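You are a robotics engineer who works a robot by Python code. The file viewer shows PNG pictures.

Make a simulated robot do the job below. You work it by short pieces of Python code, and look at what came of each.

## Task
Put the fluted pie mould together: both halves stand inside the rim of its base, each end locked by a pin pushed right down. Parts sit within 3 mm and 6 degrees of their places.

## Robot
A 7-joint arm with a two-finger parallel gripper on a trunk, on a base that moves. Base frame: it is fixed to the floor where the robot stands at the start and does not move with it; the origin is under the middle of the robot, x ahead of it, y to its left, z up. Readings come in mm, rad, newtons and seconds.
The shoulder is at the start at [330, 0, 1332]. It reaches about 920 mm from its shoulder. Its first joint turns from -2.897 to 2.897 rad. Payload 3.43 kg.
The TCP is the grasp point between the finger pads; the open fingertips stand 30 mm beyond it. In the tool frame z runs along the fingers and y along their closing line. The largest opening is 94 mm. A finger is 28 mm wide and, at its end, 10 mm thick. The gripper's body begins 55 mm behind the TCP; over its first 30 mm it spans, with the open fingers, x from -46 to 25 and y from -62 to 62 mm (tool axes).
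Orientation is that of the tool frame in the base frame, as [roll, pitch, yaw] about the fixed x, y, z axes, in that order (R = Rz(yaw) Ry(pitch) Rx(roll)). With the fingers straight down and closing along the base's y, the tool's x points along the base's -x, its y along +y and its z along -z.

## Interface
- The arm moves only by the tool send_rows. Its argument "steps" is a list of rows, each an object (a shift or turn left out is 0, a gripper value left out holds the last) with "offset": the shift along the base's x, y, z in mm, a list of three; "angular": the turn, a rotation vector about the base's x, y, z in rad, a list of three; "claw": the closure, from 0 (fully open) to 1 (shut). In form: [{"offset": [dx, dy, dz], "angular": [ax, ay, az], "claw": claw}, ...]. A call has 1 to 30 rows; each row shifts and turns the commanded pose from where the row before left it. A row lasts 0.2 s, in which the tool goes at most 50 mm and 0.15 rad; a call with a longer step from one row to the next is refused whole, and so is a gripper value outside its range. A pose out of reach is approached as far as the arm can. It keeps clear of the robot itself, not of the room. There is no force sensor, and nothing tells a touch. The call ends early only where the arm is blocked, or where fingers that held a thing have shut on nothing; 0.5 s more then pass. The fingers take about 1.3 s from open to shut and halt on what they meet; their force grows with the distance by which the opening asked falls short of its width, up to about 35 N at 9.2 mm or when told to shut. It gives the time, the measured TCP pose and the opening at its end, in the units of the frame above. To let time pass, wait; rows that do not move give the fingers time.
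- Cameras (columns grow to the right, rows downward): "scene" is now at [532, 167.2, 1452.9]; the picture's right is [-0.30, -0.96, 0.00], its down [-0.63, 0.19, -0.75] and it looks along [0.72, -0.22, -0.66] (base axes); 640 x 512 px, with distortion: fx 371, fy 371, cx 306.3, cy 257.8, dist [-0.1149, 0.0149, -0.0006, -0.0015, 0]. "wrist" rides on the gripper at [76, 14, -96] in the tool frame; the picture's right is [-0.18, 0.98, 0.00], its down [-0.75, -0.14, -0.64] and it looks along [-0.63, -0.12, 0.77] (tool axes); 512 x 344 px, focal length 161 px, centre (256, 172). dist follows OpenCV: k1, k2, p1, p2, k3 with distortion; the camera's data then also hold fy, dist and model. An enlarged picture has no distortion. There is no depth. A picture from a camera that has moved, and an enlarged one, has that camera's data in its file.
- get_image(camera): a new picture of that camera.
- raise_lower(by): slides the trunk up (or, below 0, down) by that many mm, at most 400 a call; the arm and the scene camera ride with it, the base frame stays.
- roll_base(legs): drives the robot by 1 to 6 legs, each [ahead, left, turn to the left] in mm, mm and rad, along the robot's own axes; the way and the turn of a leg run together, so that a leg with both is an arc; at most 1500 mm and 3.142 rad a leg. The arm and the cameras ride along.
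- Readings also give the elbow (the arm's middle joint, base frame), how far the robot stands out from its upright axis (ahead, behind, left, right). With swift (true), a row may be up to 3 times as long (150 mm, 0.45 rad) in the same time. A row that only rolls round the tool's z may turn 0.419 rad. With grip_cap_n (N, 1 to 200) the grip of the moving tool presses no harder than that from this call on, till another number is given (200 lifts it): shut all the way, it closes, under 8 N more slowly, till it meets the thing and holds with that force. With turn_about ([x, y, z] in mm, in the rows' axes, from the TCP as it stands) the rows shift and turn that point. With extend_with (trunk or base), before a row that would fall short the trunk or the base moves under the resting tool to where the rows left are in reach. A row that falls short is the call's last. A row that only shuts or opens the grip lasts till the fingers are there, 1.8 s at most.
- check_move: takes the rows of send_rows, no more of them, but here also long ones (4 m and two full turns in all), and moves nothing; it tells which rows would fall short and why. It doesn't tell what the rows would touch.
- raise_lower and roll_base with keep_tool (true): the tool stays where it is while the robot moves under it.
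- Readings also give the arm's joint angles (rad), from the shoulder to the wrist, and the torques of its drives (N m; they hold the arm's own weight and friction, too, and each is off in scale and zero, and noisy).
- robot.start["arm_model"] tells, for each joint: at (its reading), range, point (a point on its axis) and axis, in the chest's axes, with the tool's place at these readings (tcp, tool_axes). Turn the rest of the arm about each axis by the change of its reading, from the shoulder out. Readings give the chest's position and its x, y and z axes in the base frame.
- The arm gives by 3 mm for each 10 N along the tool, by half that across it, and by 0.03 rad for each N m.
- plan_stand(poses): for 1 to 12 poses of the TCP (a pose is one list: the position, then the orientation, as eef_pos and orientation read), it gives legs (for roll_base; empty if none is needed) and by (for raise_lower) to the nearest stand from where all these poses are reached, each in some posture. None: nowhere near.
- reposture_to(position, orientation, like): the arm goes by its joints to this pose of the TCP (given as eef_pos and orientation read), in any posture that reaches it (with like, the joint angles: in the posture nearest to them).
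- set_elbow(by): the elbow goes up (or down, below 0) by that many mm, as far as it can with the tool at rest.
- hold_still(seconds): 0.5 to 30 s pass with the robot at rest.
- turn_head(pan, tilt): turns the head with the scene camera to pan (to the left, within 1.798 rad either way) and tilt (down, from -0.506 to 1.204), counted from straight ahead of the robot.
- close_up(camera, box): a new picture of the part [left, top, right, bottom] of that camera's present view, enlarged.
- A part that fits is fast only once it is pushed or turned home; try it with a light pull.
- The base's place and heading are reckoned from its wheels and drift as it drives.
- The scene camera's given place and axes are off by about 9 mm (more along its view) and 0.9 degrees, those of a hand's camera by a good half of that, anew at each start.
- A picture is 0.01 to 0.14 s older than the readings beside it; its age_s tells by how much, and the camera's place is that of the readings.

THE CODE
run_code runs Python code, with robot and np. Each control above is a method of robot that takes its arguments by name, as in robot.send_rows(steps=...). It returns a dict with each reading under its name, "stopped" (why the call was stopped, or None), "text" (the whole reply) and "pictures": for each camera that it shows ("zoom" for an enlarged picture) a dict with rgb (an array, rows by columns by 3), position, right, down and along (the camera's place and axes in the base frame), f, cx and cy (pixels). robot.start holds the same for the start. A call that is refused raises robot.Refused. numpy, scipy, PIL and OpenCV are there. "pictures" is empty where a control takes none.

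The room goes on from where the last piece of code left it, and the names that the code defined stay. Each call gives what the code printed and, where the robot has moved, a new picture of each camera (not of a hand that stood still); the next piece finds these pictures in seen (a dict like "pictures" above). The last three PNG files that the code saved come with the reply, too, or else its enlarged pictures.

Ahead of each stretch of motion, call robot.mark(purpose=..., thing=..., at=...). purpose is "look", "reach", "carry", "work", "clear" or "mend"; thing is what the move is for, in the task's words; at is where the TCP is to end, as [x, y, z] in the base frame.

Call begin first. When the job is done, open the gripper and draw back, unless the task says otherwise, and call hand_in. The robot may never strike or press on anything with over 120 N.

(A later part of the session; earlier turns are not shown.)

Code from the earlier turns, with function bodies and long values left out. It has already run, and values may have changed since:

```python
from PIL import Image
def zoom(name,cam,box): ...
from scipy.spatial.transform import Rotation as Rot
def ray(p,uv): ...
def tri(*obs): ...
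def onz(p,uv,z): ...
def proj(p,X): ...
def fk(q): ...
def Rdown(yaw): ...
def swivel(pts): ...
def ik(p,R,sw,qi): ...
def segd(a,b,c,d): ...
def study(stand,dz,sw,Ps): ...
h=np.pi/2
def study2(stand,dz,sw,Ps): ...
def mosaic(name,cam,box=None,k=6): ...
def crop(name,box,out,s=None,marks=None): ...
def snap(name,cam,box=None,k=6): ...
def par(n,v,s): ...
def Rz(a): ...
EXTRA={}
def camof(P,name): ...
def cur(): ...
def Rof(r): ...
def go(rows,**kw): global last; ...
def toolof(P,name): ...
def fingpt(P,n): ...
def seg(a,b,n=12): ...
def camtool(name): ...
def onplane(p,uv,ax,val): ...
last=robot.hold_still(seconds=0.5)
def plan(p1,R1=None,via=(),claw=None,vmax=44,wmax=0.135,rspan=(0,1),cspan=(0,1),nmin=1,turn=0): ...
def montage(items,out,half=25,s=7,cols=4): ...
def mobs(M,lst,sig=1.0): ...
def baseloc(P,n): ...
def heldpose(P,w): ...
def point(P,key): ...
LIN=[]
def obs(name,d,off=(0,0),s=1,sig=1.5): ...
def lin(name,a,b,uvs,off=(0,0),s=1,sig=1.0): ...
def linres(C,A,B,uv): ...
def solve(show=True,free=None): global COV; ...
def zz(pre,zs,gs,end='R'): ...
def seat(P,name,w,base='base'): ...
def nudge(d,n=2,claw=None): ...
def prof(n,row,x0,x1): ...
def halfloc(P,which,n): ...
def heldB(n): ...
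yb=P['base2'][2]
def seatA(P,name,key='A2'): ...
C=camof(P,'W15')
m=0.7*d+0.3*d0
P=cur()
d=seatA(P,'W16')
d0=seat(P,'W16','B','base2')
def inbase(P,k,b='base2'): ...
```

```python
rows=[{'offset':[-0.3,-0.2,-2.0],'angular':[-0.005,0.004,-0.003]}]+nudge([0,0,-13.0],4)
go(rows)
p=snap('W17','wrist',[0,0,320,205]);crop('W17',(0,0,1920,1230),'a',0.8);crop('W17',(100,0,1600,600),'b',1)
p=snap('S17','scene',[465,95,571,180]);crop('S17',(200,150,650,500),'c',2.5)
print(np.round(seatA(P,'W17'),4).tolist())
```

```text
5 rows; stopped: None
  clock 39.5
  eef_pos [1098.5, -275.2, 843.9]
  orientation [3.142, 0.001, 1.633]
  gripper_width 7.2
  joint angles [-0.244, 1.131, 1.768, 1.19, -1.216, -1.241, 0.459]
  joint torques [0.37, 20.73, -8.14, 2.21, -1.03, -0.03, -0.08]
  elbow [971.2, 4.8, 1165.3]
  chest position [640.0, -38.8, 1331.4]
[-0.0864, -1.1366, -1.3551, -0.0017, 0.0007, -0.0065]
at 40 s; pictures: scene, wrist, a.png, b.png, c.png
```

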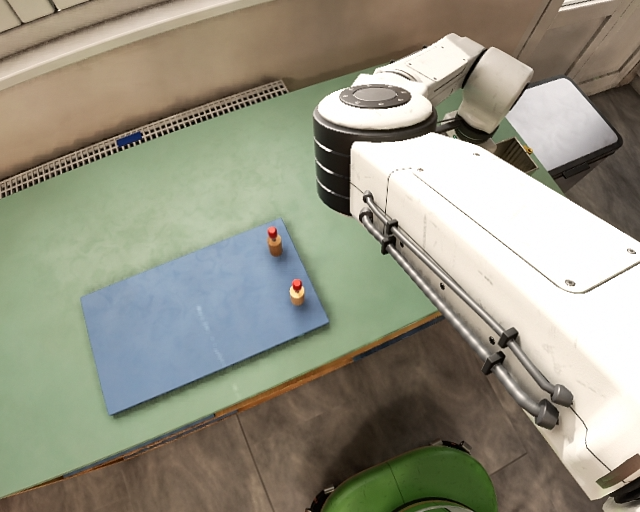

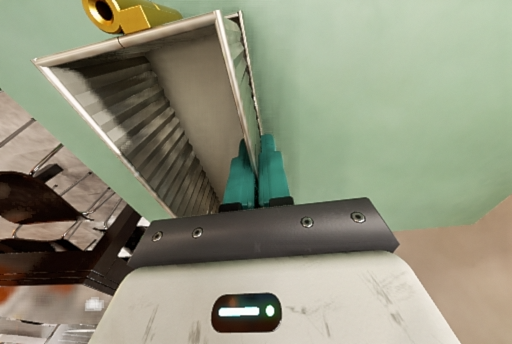

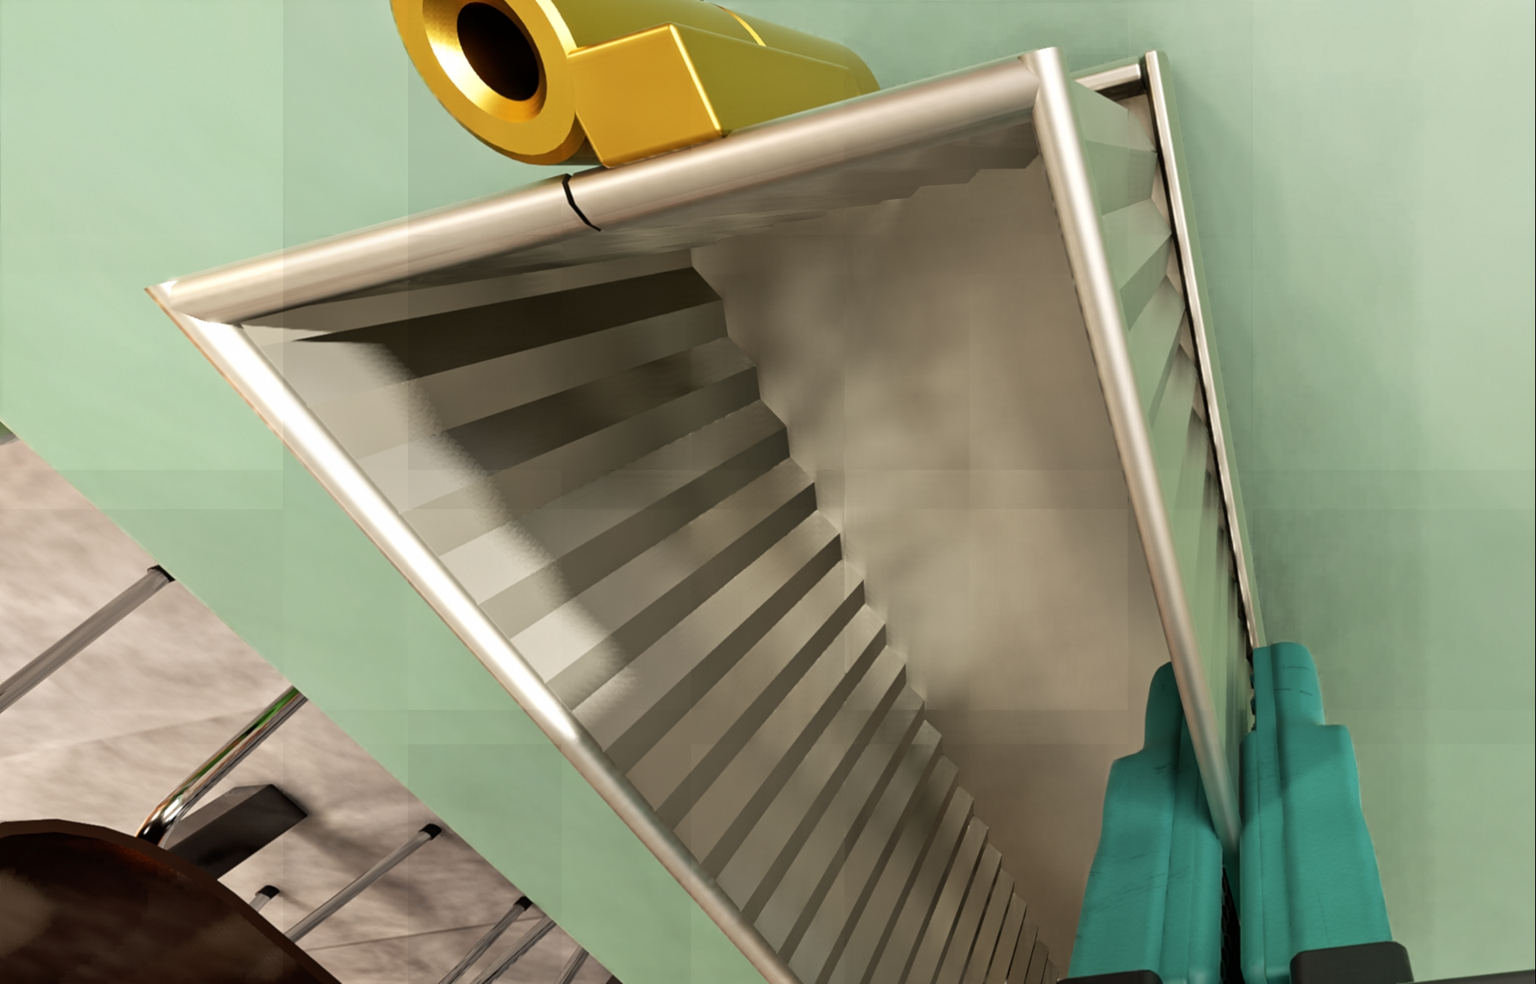

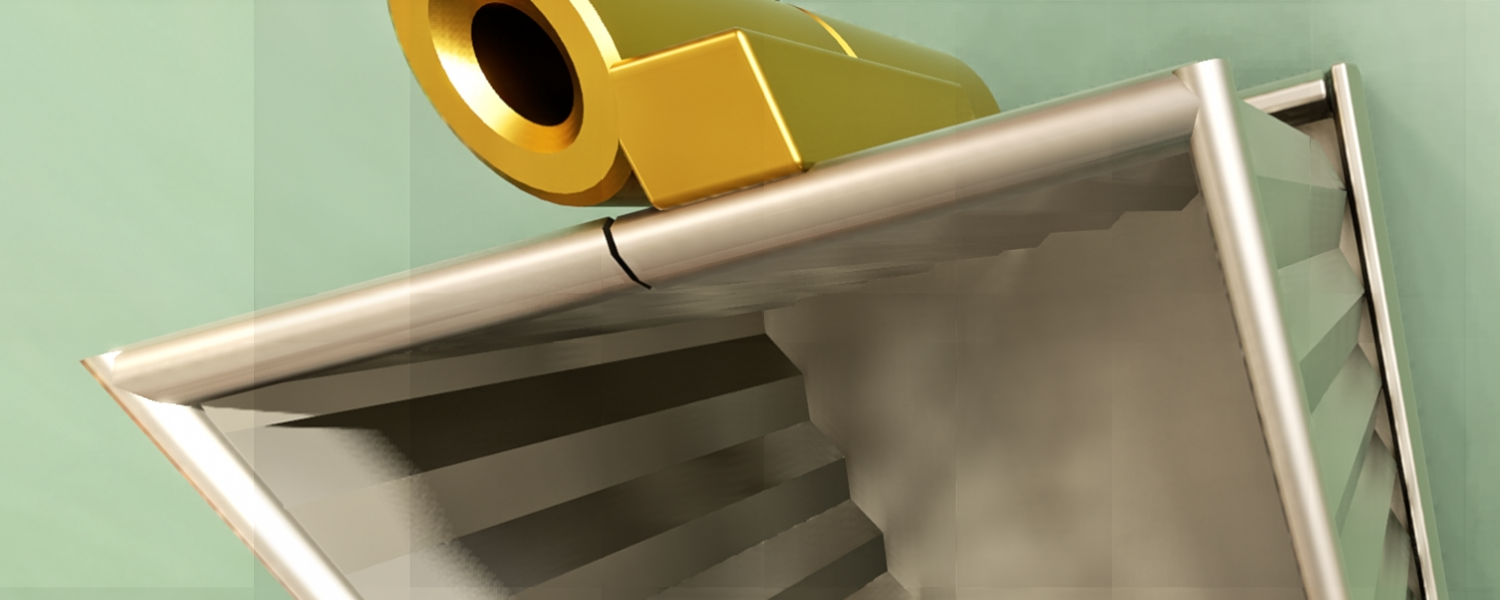

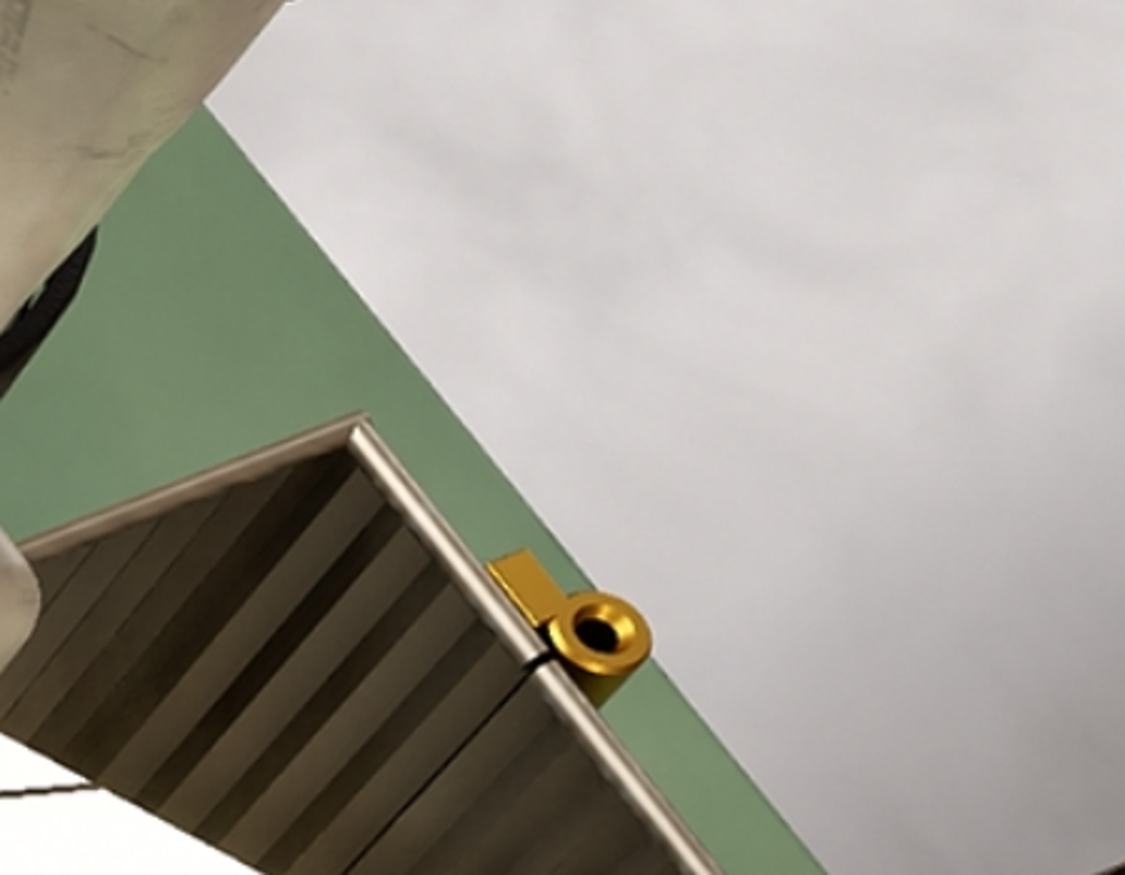

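```python
P=cur()
def onvert(name,uv,xy):
    o,d=ray(camof(P,name),uv);s=((np.array(xy)-o[:2])@d[:2])/(d[:2]@d[:2]);return o+s*d
for n,uv in[('top',(806,563)),('headbot',(688,549)),('collarbot',(667,545)),('holdertop',(613,531)),('holderbot',(418,503))]:print(n,onvert('W1',np.array(uv)/1.5+[1080,0],P['p1'][:2]))
p0=np.array(last['eef_pos'])
robot.mark(purpose='clear',thing='mould half with the high knuckles',at=(p0+[0,0,70]).tolist())
go([{'claw':0.72},{'offset':[0,0,12]},{'offset':[0,0,28]},{'offset':[0,0,34]}])
p=snap('W18','wrist',[90,0,320,205])
g2=P['p2']+[0,0,10]
robot.mark(purpose='reach',thing='first pin',at=g2.tolist())
p0=np.array(last['eef_pos'])
go(plan(g2+[0,0,42],Rdown(h+yb),via=[p0+[0,15,35],g2+[0,-50,66]],claw=0.6))
p=snap('W19','wrist',[90,20,320,205]);p=snap('S19','scene',[390,115,550,240])
crop('W18',(0,0,1380,1230),'a',1);crop('W19',(0,0,1380,1110),'b',1);Image.fromarray(p['rgb']).save('c.png')
print(g2,proj(camof(P,'W19'),P['p2']),proj(camof(P,'W19'),P['p1']))
```

```text
top [967.99  79.76 881.73]
headbot [968.39  79.64 858.69]
collarbot [968.23  79.69 854.05]
holdertop [967.19  80.   841.06]
holderbot [966.99  80.06 791.14]
4 rows; stopped: None
  clock 41.2
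  eef_pos [1097.4, -276.1, 917.3]
  orientation [-3.138, 0.012, 1.625]
  gripper_width 25.9
  joint angles [-0.293, 1.236, 1.728, 1.349, -1.279, -1.344, 0.401]
  joint torques [-0.11, 20.78, -9.52, 2.55, -1.12, -0.05, 0.03]
  elbow [982.9, 24.7, 1204.6]
  chest position [640.1, -38.7, 1331.3]
11 rows; stopped: None
  clock 43.8
  eef_pos [1067.6, 87.6, 931.9]
  orientation [3.139, -0.004, 1.628]
  gripper_width 36.4
  joint angles [-1.154, 1.372, 1.904, 1.646, -1.332, -1.262, 0.948]
  joint torques [0.05, 19.55, -9.65, 2.16, -0.96, 0.08, -0.13]
  elbow [822.5, 275.5, 1245.2]
  chest position [640.0, -38.6, 1331.3]
[1065.97   87.66  891.59] [1002.85  715.01] [480.47 812.94]
at 44 s; pictures: scene, wrist, a.png, b.png, c.png
```

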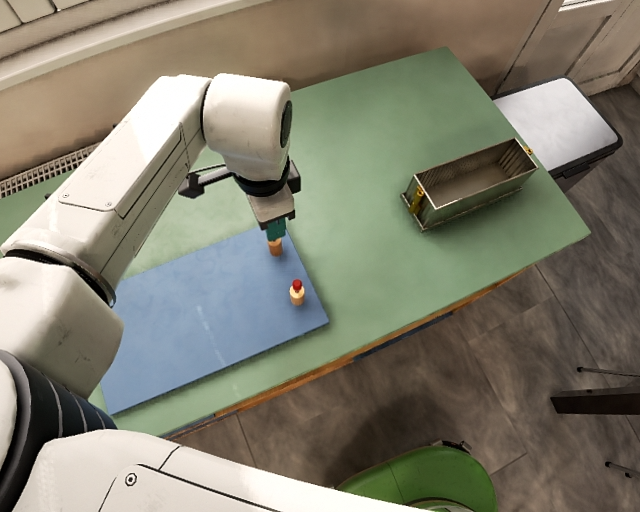

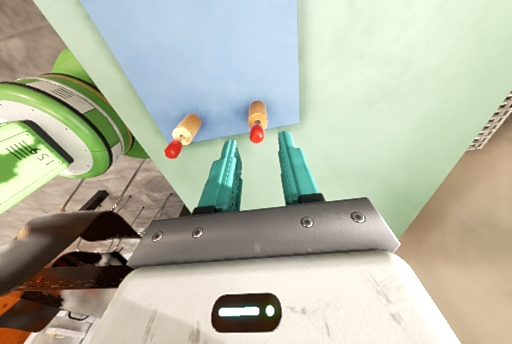

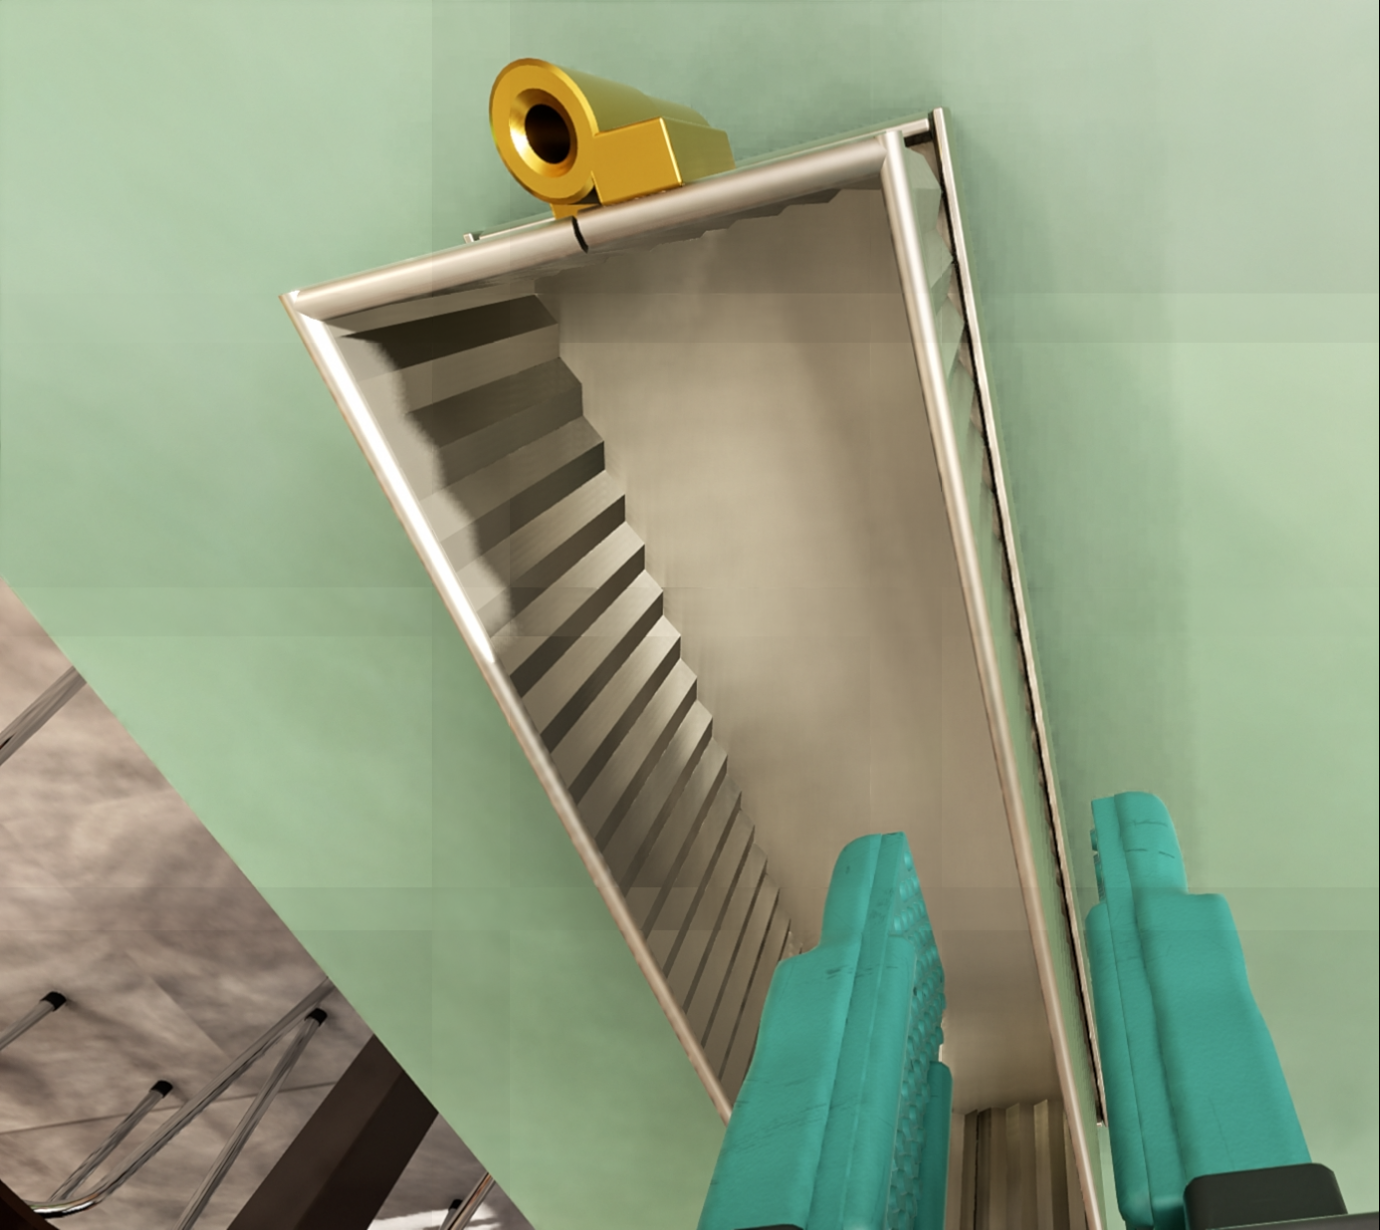

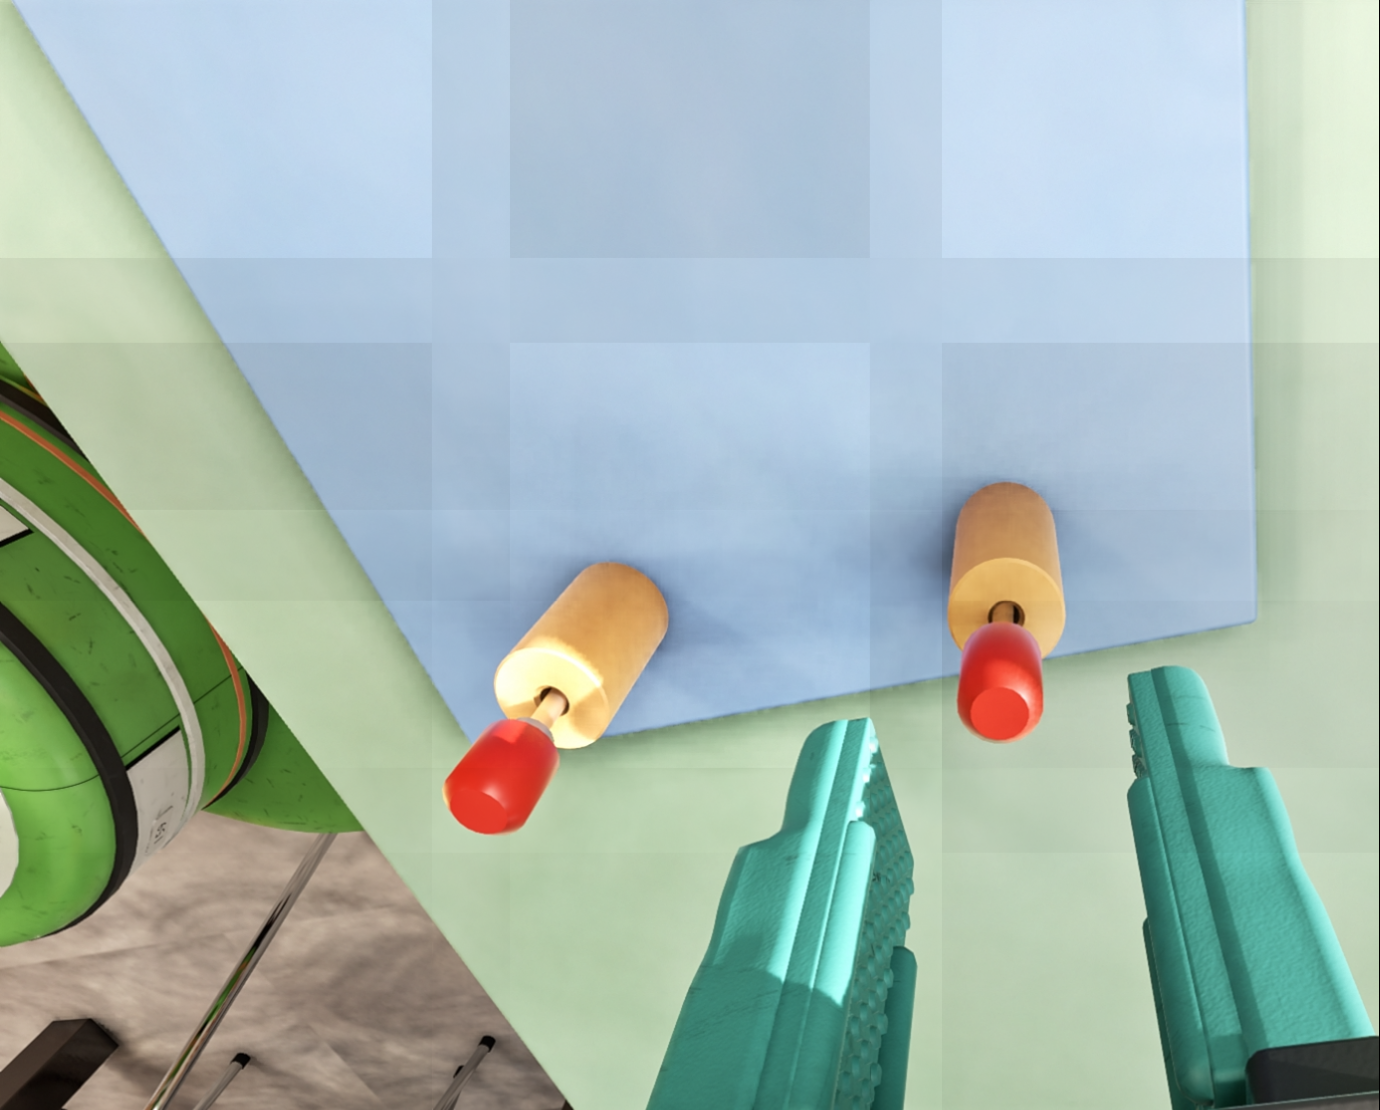

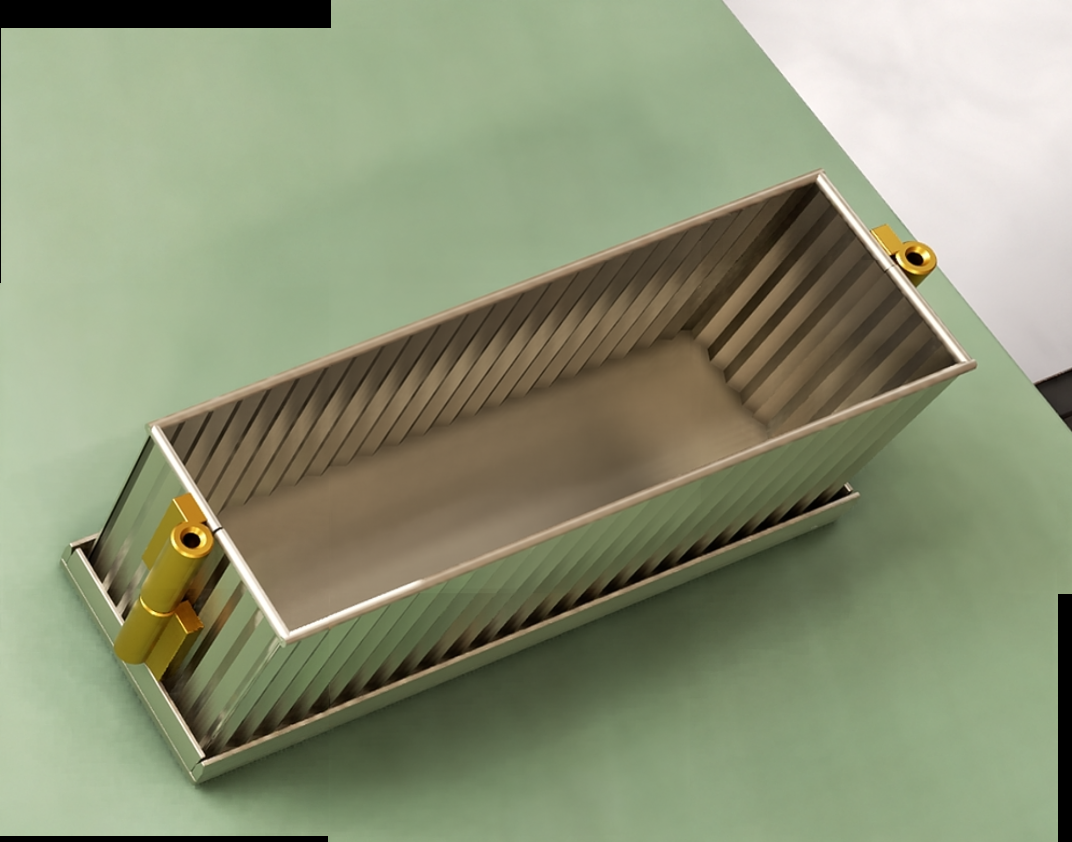

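```python
par('B2',[1062.5,-310.5,.055],np.array([5,5,.05]));par('h1',[967,80,841],10);par('h2',[1066,88,841],10)
obs('S19',{'B2.cL':(156,428),'B2.cR':(819,176),'B2.kL':(192,539),'B2.kR':(917,258),'A2.cR':(287,635),'A2.cL':(968,366),'base2.tfL':(72,545),'base2.tnL':(203,765),'base2.tnR':(858,494)})
obs('W18',{'B2.cL':(893,153),'B2.kL':(541,132),'A2.cR':(307,307),'base2.tfL':(938,109),'base2.sfL':(928,125),'base2.tnL':(468,235),'A2.z4R':(582,385),'A2.z6R':(604,441),'A2.z8R':(625,494),'A2.z10R':(644,544),'A2.z12R':(663,592),'A2.z14R':(680,636),'A2.z16R':(697,678)})
obs('W19',{'p2':(999,712),'p1':(479,809),'h2':(1007,615),'h1':(550,701),'F.W19_n-':(869,717),'F.W19_n+':(1128,674)})
obs('S0',{'h2':(1109,167),'h1':(1193,381)});obs('W1',{'h2':(405,967),'h1':(613,531)},(1080,0),1.5)
solve(show=['B2','A2','p1','p2','h1','h2','nW19','heW'])
P=cur();t,R=toolof(P,'W19');ax=(P['p2']-P['h2']);ax/=np.linalg.norm(ax);print(np.round(ax,4).tolist())
g2=P['p2']+[0,0,9.5];g2[:2]-=(P['p2']-P['h2'])[:2]*0.2
print(t,g2-t,np.round(Rot.from_matrix(Rdown(h+yb)@R.T).as_rotvec(),4).tolist())
tgt=np.array(last['eef_pos'])+g2-t
robot.mark(purpose='reach',thing='first pin',at=tgt.tolist())
go(plan(tgt,None,claw=0.7,vmax=20))
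p=snap('W20','wrist',[205,90,310,205]);crop('W20',(0,0,630,690),'a',1.5);print(g2-toolof(P,'W20')[0])
```

```text
heW [-2.2544, -1.4649, -2.5443, -0.0055, -0.0018, -0.0036] +- [0.169, 0.516, 0.711, 0.001, 0.001, 0.001]
p1 [968.234, 79.8491, 881.7098] +- [0.353, 0.367, 0.924]
p2 [1065.8573, 87.7858, 881.7208] +- [0.389, 0.373, 0.966]
A2 [1062.6197, -310.6888, 3.1937] +- [0.448, 0.505, 0.001]
B2 [1062.2093, -310.0951, 0.0523] +- [0.492, 0.517, 0.002]
h1 [967.1662, 80.6063, 840.6874] +- [0.43, 0.441, 0.978]
h2 [1067.3393, 87.4995, 840.7251] +- [0.454, 0.442, 1.025]
nW19 [0.3608, -0.263, 0.3223, -0.0002, -0.0001, 0.0001] 
rms 0.6071236214431834 0.6194100700181472
  big ('S2', 'base.ofL') [-0.14 -2.54]
[-0.0361, 0.007, 0.9993]
[1067.9    87.99  932.65] [ -1.75  -0.27 -41.43] [-0.0047, 0.0012, -0.0002]
4 rows; stopped: None
  clock 45.0
  eef_pos [1065.4, 86.4, 891.4]
  orientation [3.139, -0.002, 1.628]
  gripper_width 28.3
  joint angles [-1.136, 1.314, 1.953, 1.581, -1.286, -1.206, 0.962]
  joint torques [-0.38, 19.22, -9.37, 2.32, -1.01, 0.11, -0.02]
  elbow [821.0, 267.8, 1221.2]
  chest position [640.4, -39.3, 1332.2]
[ 0.2   0.36 -0.03]
at 45 s; pictures: scene, wrist, a.png
```

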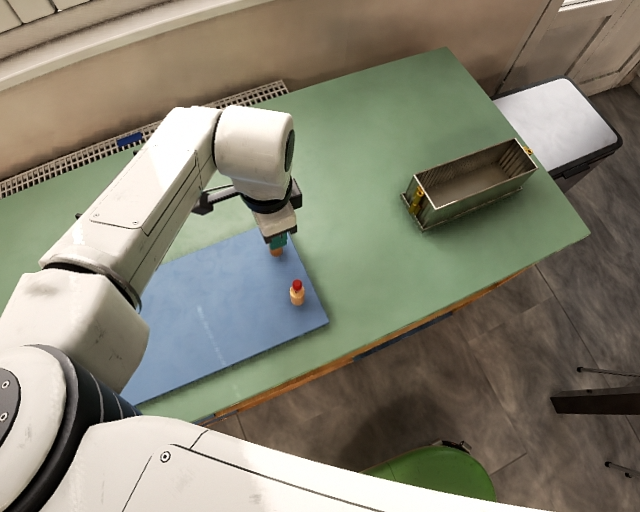

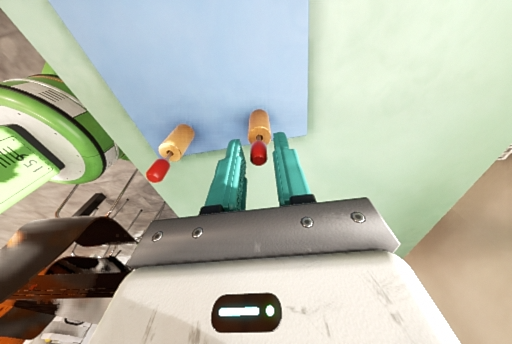

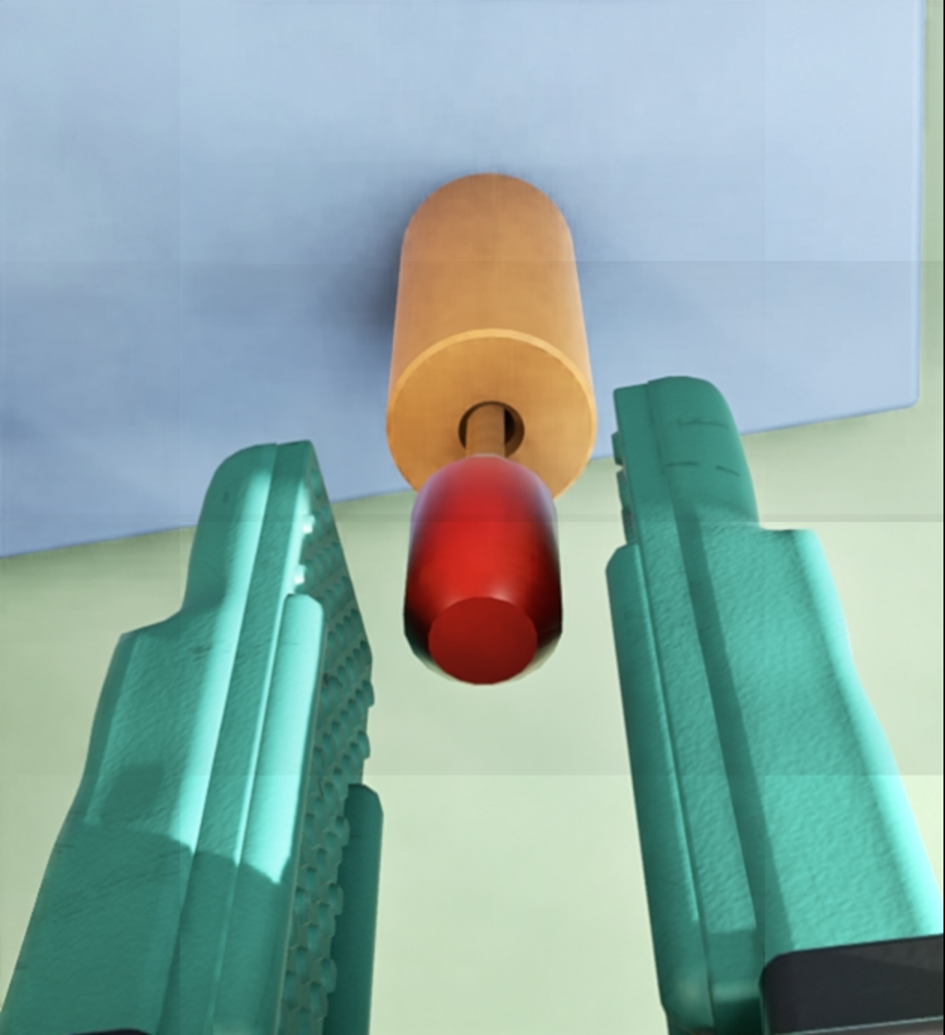

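```python
Ct=camtool('W20');print(onz(Ct,np.array([482,640])/1.5,9.5),onz(Ct,np.array([491,429])/1.5,50.5))
go([{'offset':[1.0,0.2,0],'claw':0.8},{'claw':1.0}])
p=snap('W21','wrist',[205,90,310,205]);crop('W21',(0,0,630,690),'a',1.5)
assert 10<last['gripper_width']<20
kR=point(P,'B2.kR');kL=point(P,'B2.kL');print(kR,kL)
robot.mark(purpose='carry',thing='first pin',at=(kR+[0,0,100]).tolist())
p0=np.array(last['eef_pos']);go(plan(p0+[0,0,80],vmax=24))
p=snap('W22','wrist',[205,90,310,205]);crop('W22',(0,0,630,690),'b',1.5)
p=snap('S22','scene',[215,180,321,265]);crop('S22',(150,50,550,500),'c',2)
```

```text
[ 1.43 -0.13  9.5 ] [ 0.51  1.09 50.5 ]
2 rows; stopped: None
  clock 45.9
  eef_pos [1066.7, 86.6, 890.7]
  orientation [3.139, -0.002, 1.628]
  gripper_width 13.6
  joint angles [-1.138, 1.314, 1.953, 1.58, -1.288, -1.206, 0.965]
  joint torques [-0.17, 19.12, -9.15, 2.35, -1.01, 0.0, -0.01]
  elbow [821.0, 267.8, 1221.2]
  chest position [640.4, -39.3, 1332.2]
[1068.86 -437.1   862.59] [1055.56 -183.09  862.59]
6 rows; stopped: None
  clock 47.5
  eef_pos [1065.2, 87.0, 971.6]
  orientation [3.139, -0.002, 1.628]
  gripper_width 13.6
  joint angles [-1.168, 1.433, 1.864, 1.7, -1.388, -1.302, 0.932]
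  joint torques [0.25, 19.85, -10.29, 1.41, -1.16, -0.09, 0.02]
  elbow [816.1, 282.2, 1272.4]
  chest position [639.7, -38.3, 1331.4]
at 48 s; pictures: scene, wrist, a.png, b.png, c.png
```

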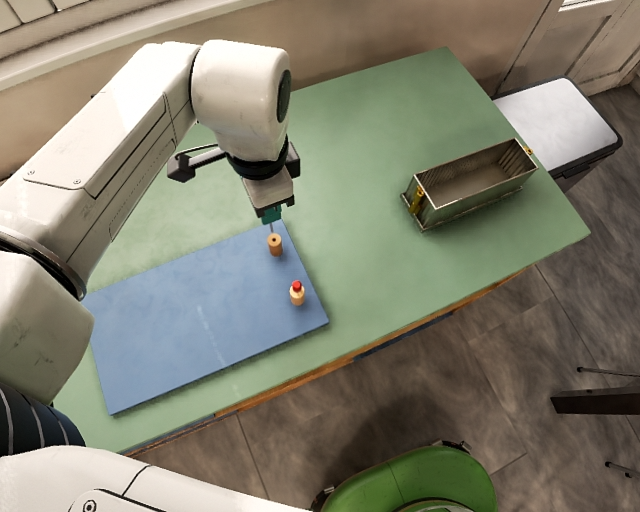

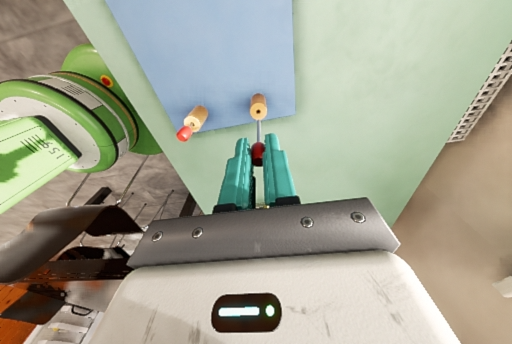

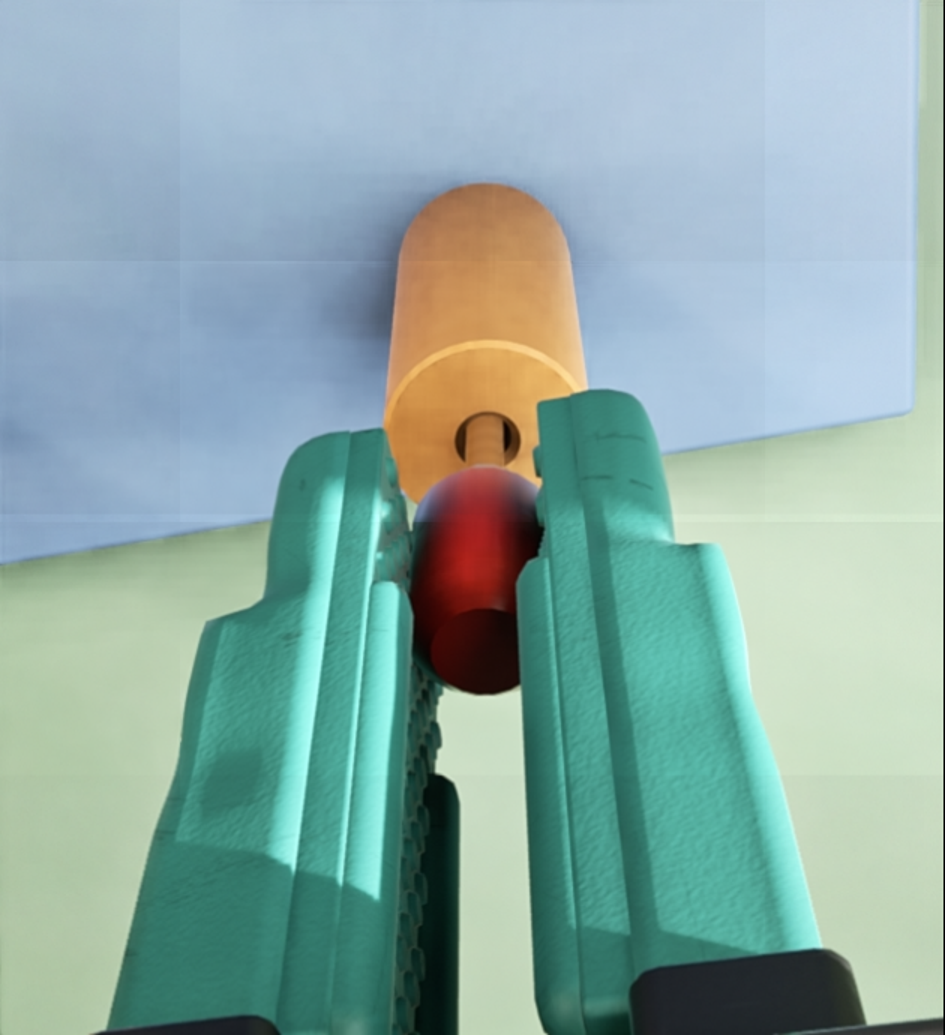

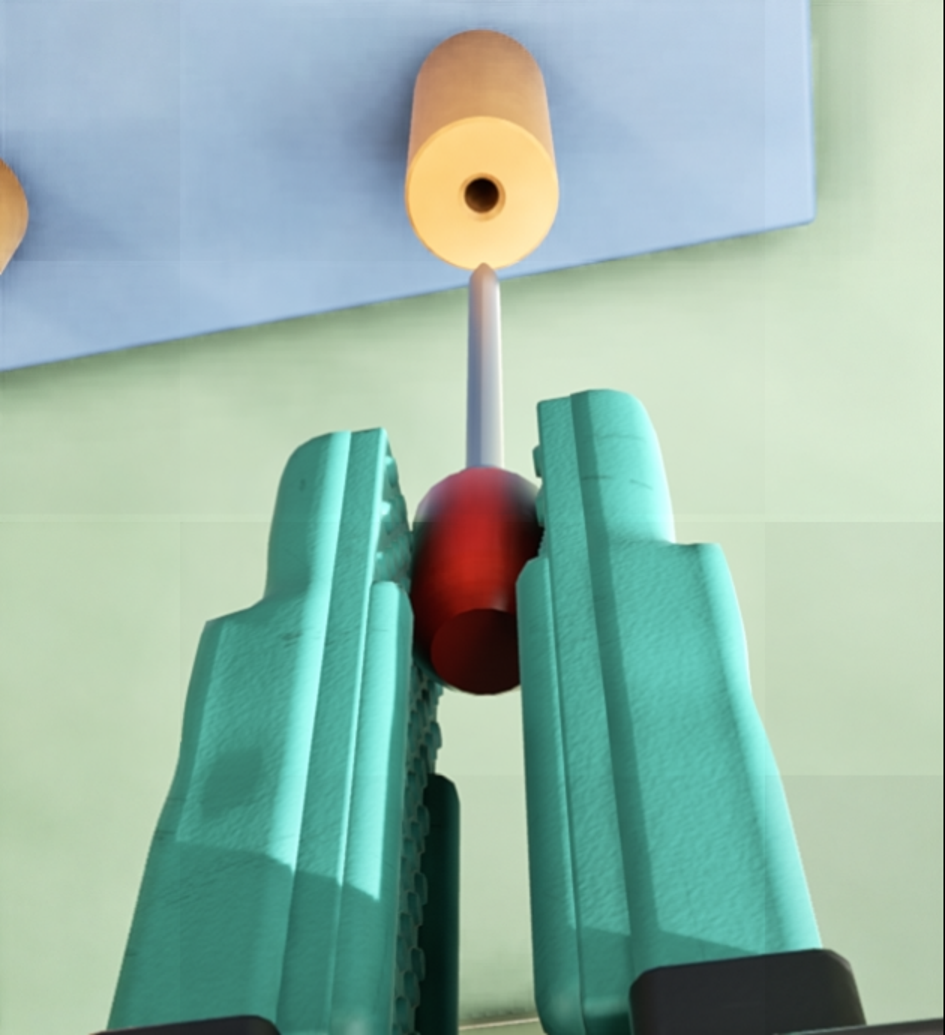

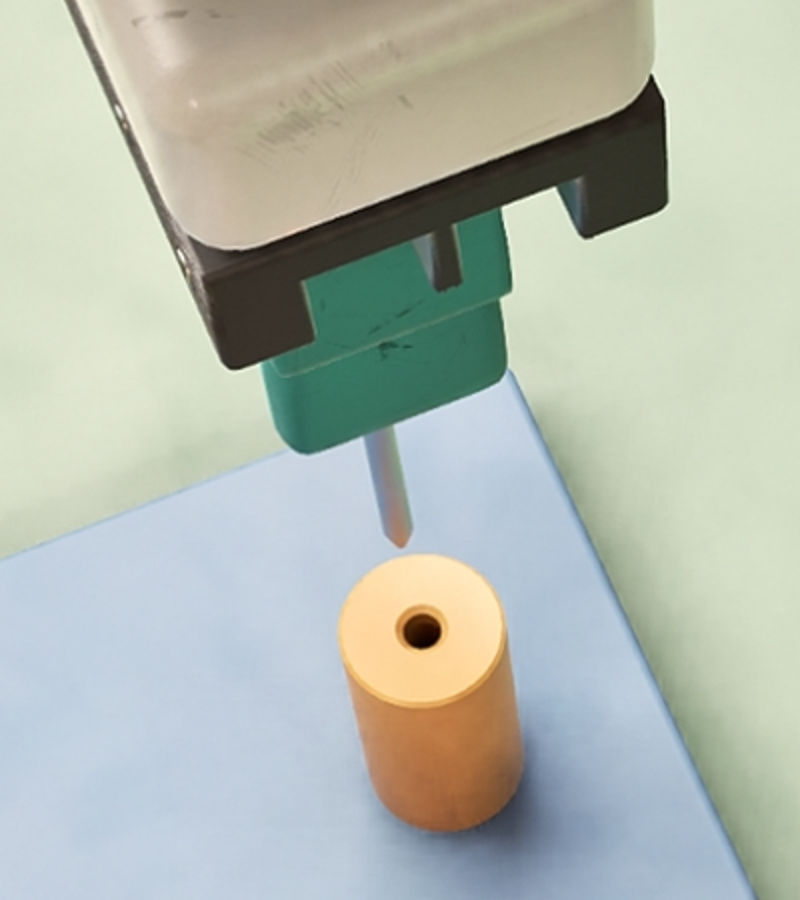

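```python
par('tip2',[0,0,95],np.array([3,1,10]));par('top2',[0,0,9],np.array([2,.4,1]))
def toolpt(P,n):
    name,k=n.split('_');t,R=toolof(P,name);return t+R@P[k]
EXTRA['T']=toolpt
obs('W22',{'T.W22_tip2':(484,266),'h2':(482,195),'T.W22_top2':(486,651)},(0,0),1.5,1)
obs('S22',{'T.W22_tip2':(402,544),'h2':(421,627)},(150,50),2,1)
solve(show=['tip2','top2','B2'])
P=cur();kR=point(P,'B2.kR');ax=P['tip2']-P['top2'];print(np.linalg.norm(ax),np.round(ax/np.linalg.norm(ax),4).tolist())
def pinR(P,i):
    ax=P['tip'+i]-P['top'+i];ax=Rdown(h+yb)@ax/np.linalg.norm(ax);return Rot.from_rotvec(np.cross(ax,[0,0,-1])).as_matrix()@Rdown(h+yb)
Rp=pinR(P,'2');hov=kR+[0,0,9]-Rp@P['tip2'];p0=np.array(last['eef_pos']);print(hov)
robot.mark(purpose='carry',thing='first pin',at=hov.tolist())
rows=plan(hov,Rp,via=[p0+[0,-120,22],hov+[0,35,30]]);print(robot.check_move(steps=rows)['text'])
go(rows)
p=snap('W23','wrist',[190,70,330,170]);crop('W23',(0,0,840,600),'a',1.7)
p=snap('S23','scene',[465,95,571,180]);crop('S23',(200,150,650,500),'b',2.5)
```

```text
B2 [1062.2092, -310.085, 0.0524] +- [0.491, 0.514, 0.002]
tip2 [-0.9207, 0.4554, 100.5585] +- [0.522, 0.22, 1.369]
top2 [0.4002, 0.0322, 9.0975] +- [0.832, 0.182, 0.917]
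rms 0.602517472514195 0.6196255308945622
  big ('S2', 'base.ofL') [-0.14 -2.55]
91.47147775103498 [-0.0144, 0.0046, 0.9999]
[1068.91 -437.62  972.23]
every row is in reach
15 rows; stopped: None
  clock 50.9
  eef_pos [1070.5, -437.3, 971.8]
  orientation [-3.133, -0.015, 1.631]
  gripper_width 13.6
  joint angles [0.141, 1.326, 1.635, 1.065, -1.389, -1.415, 0.281]
  joint torques [-0.17, 23.76, -8.29, 2.2, -1.06, 0.05, -0.04]
  elbow [987.0, -126.4, 1239.1]
  chest position [639.7, -38.5, 1331.5]
at 51 s; pictures: scene, wrist, a.png, b.png
```

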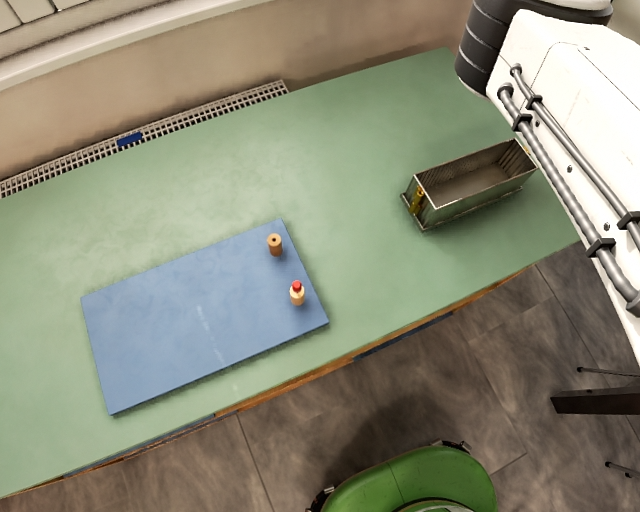

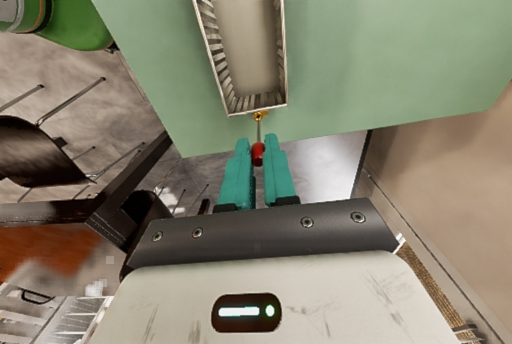

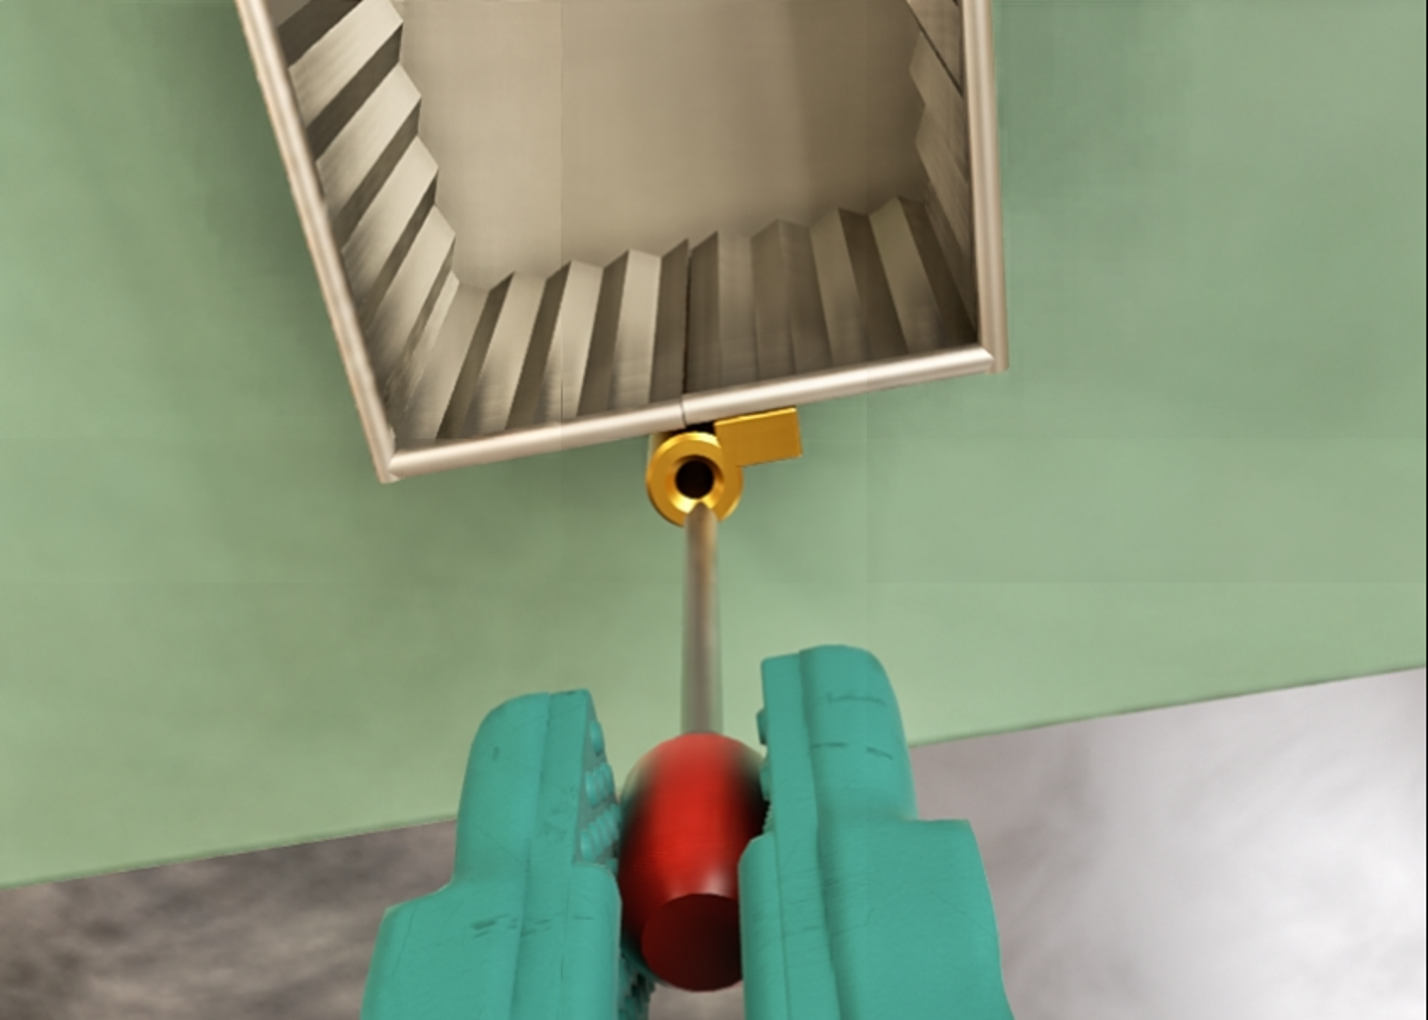

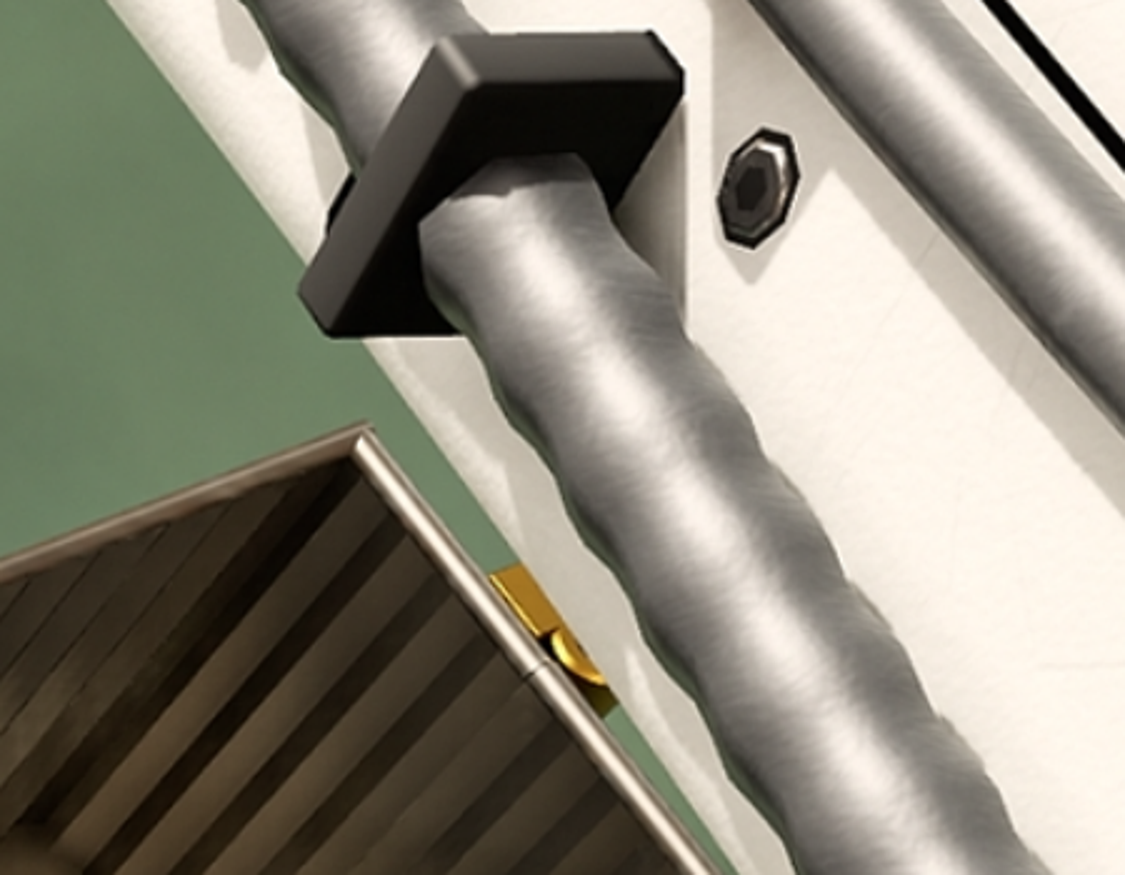

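```python
obs('W23',{'B2.kR':(695,482),'B2.cR':(991,358),'A2.cL':(388,468),'T.W23_tip2':(702,505),'B2.g7R':(718,230),'B2.g5R':(778,219),'B2.g3R':(838,208),'B2.g1R':(898,196),'A2.z2L':(455,234),'A2.z4L':(438,167),'A2.z6L':(421,97)},(0,0),1.7,1.2)
solve(show=['tip2','top2','B2','nW23'])
def pinerr(P,n,i,k):
    tip=point(P,f'T.{n}_tip{i}');ax=tip-point(P,f'T.{n}_top{i}');return np.r_[point(P,k)-tip,np.cross(ax/np.linalg.norm(ax),[0,0,-1])]
P=cur();e=pinerr(P,'W23','2','B2.kR');print(np.round(e,4).tolist(),np.round(np.std([pinerr(Q,'W23','2','B2.kR') for Q in COV],0),4).tolist())
assert np.hypot(e[0],e[1])<3
robot.mark(purpose='work',thing='first pin',at=[float(kR[0]),float(kR[1]),899.])
go([{'offset':[e[0],e[1],-3]}]+nudge([0,0,e[2]+3-8],3))
p=snap('W24','wrist',[190,70,330,170]);crop('W24',(0,0,840,600),'a',1.7)
print(np.round(pinerr(P,'W24','2','B2.kR'),4).tolist())
```

```text
B2 [1062.3329, -310.2628, 0.0536] +- [0.409, 0.472, 0.002]
tip2 [-0.9542, 0.4572, 100.6467] +- [0.515, 0.188, 1.349]
top2 [0.3945, 0.0414, 9.1034] +- [0.832, 0.183, 0.917]
nW23 [0.3593, 0.3993, -0.5893, -0.0004, 0.001, 0.0006] 
rms 0.6016909798013883 0.6327696264378841
  big ('S2', 'base.ofL') [-0.14 -2.52]
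[-0.855, -0.4721, -8.9157, 0.0017, -0.0049, 0.0] [0.252, 0.5237, 1.2816, 0.0094, 0.0024, 0.0]
4 rows; stopped: None
  clock 52.2
  eef_pos [1068.8, -438.9, 954.4]
  orientation [-3.134, -0.015, 1.631]
  gripper_width 13.6
  joint angles [0.15, 1.3, 1.639, 1.04, -1.372, -1.395, 0.293]
  joint torques [-0.32, 23.36, -8.23, 1.69, -1.05, 0.16, -0.04]
  elbow [987.1, -128.0, 1229.0]
  chest position [639.7, -38.5, 1331.5]
[0.2304, -0.794, 9.4901, -0.0009, -0.0053, -0.0]
at 52 s; pictures: scene, wrist, a.png
```

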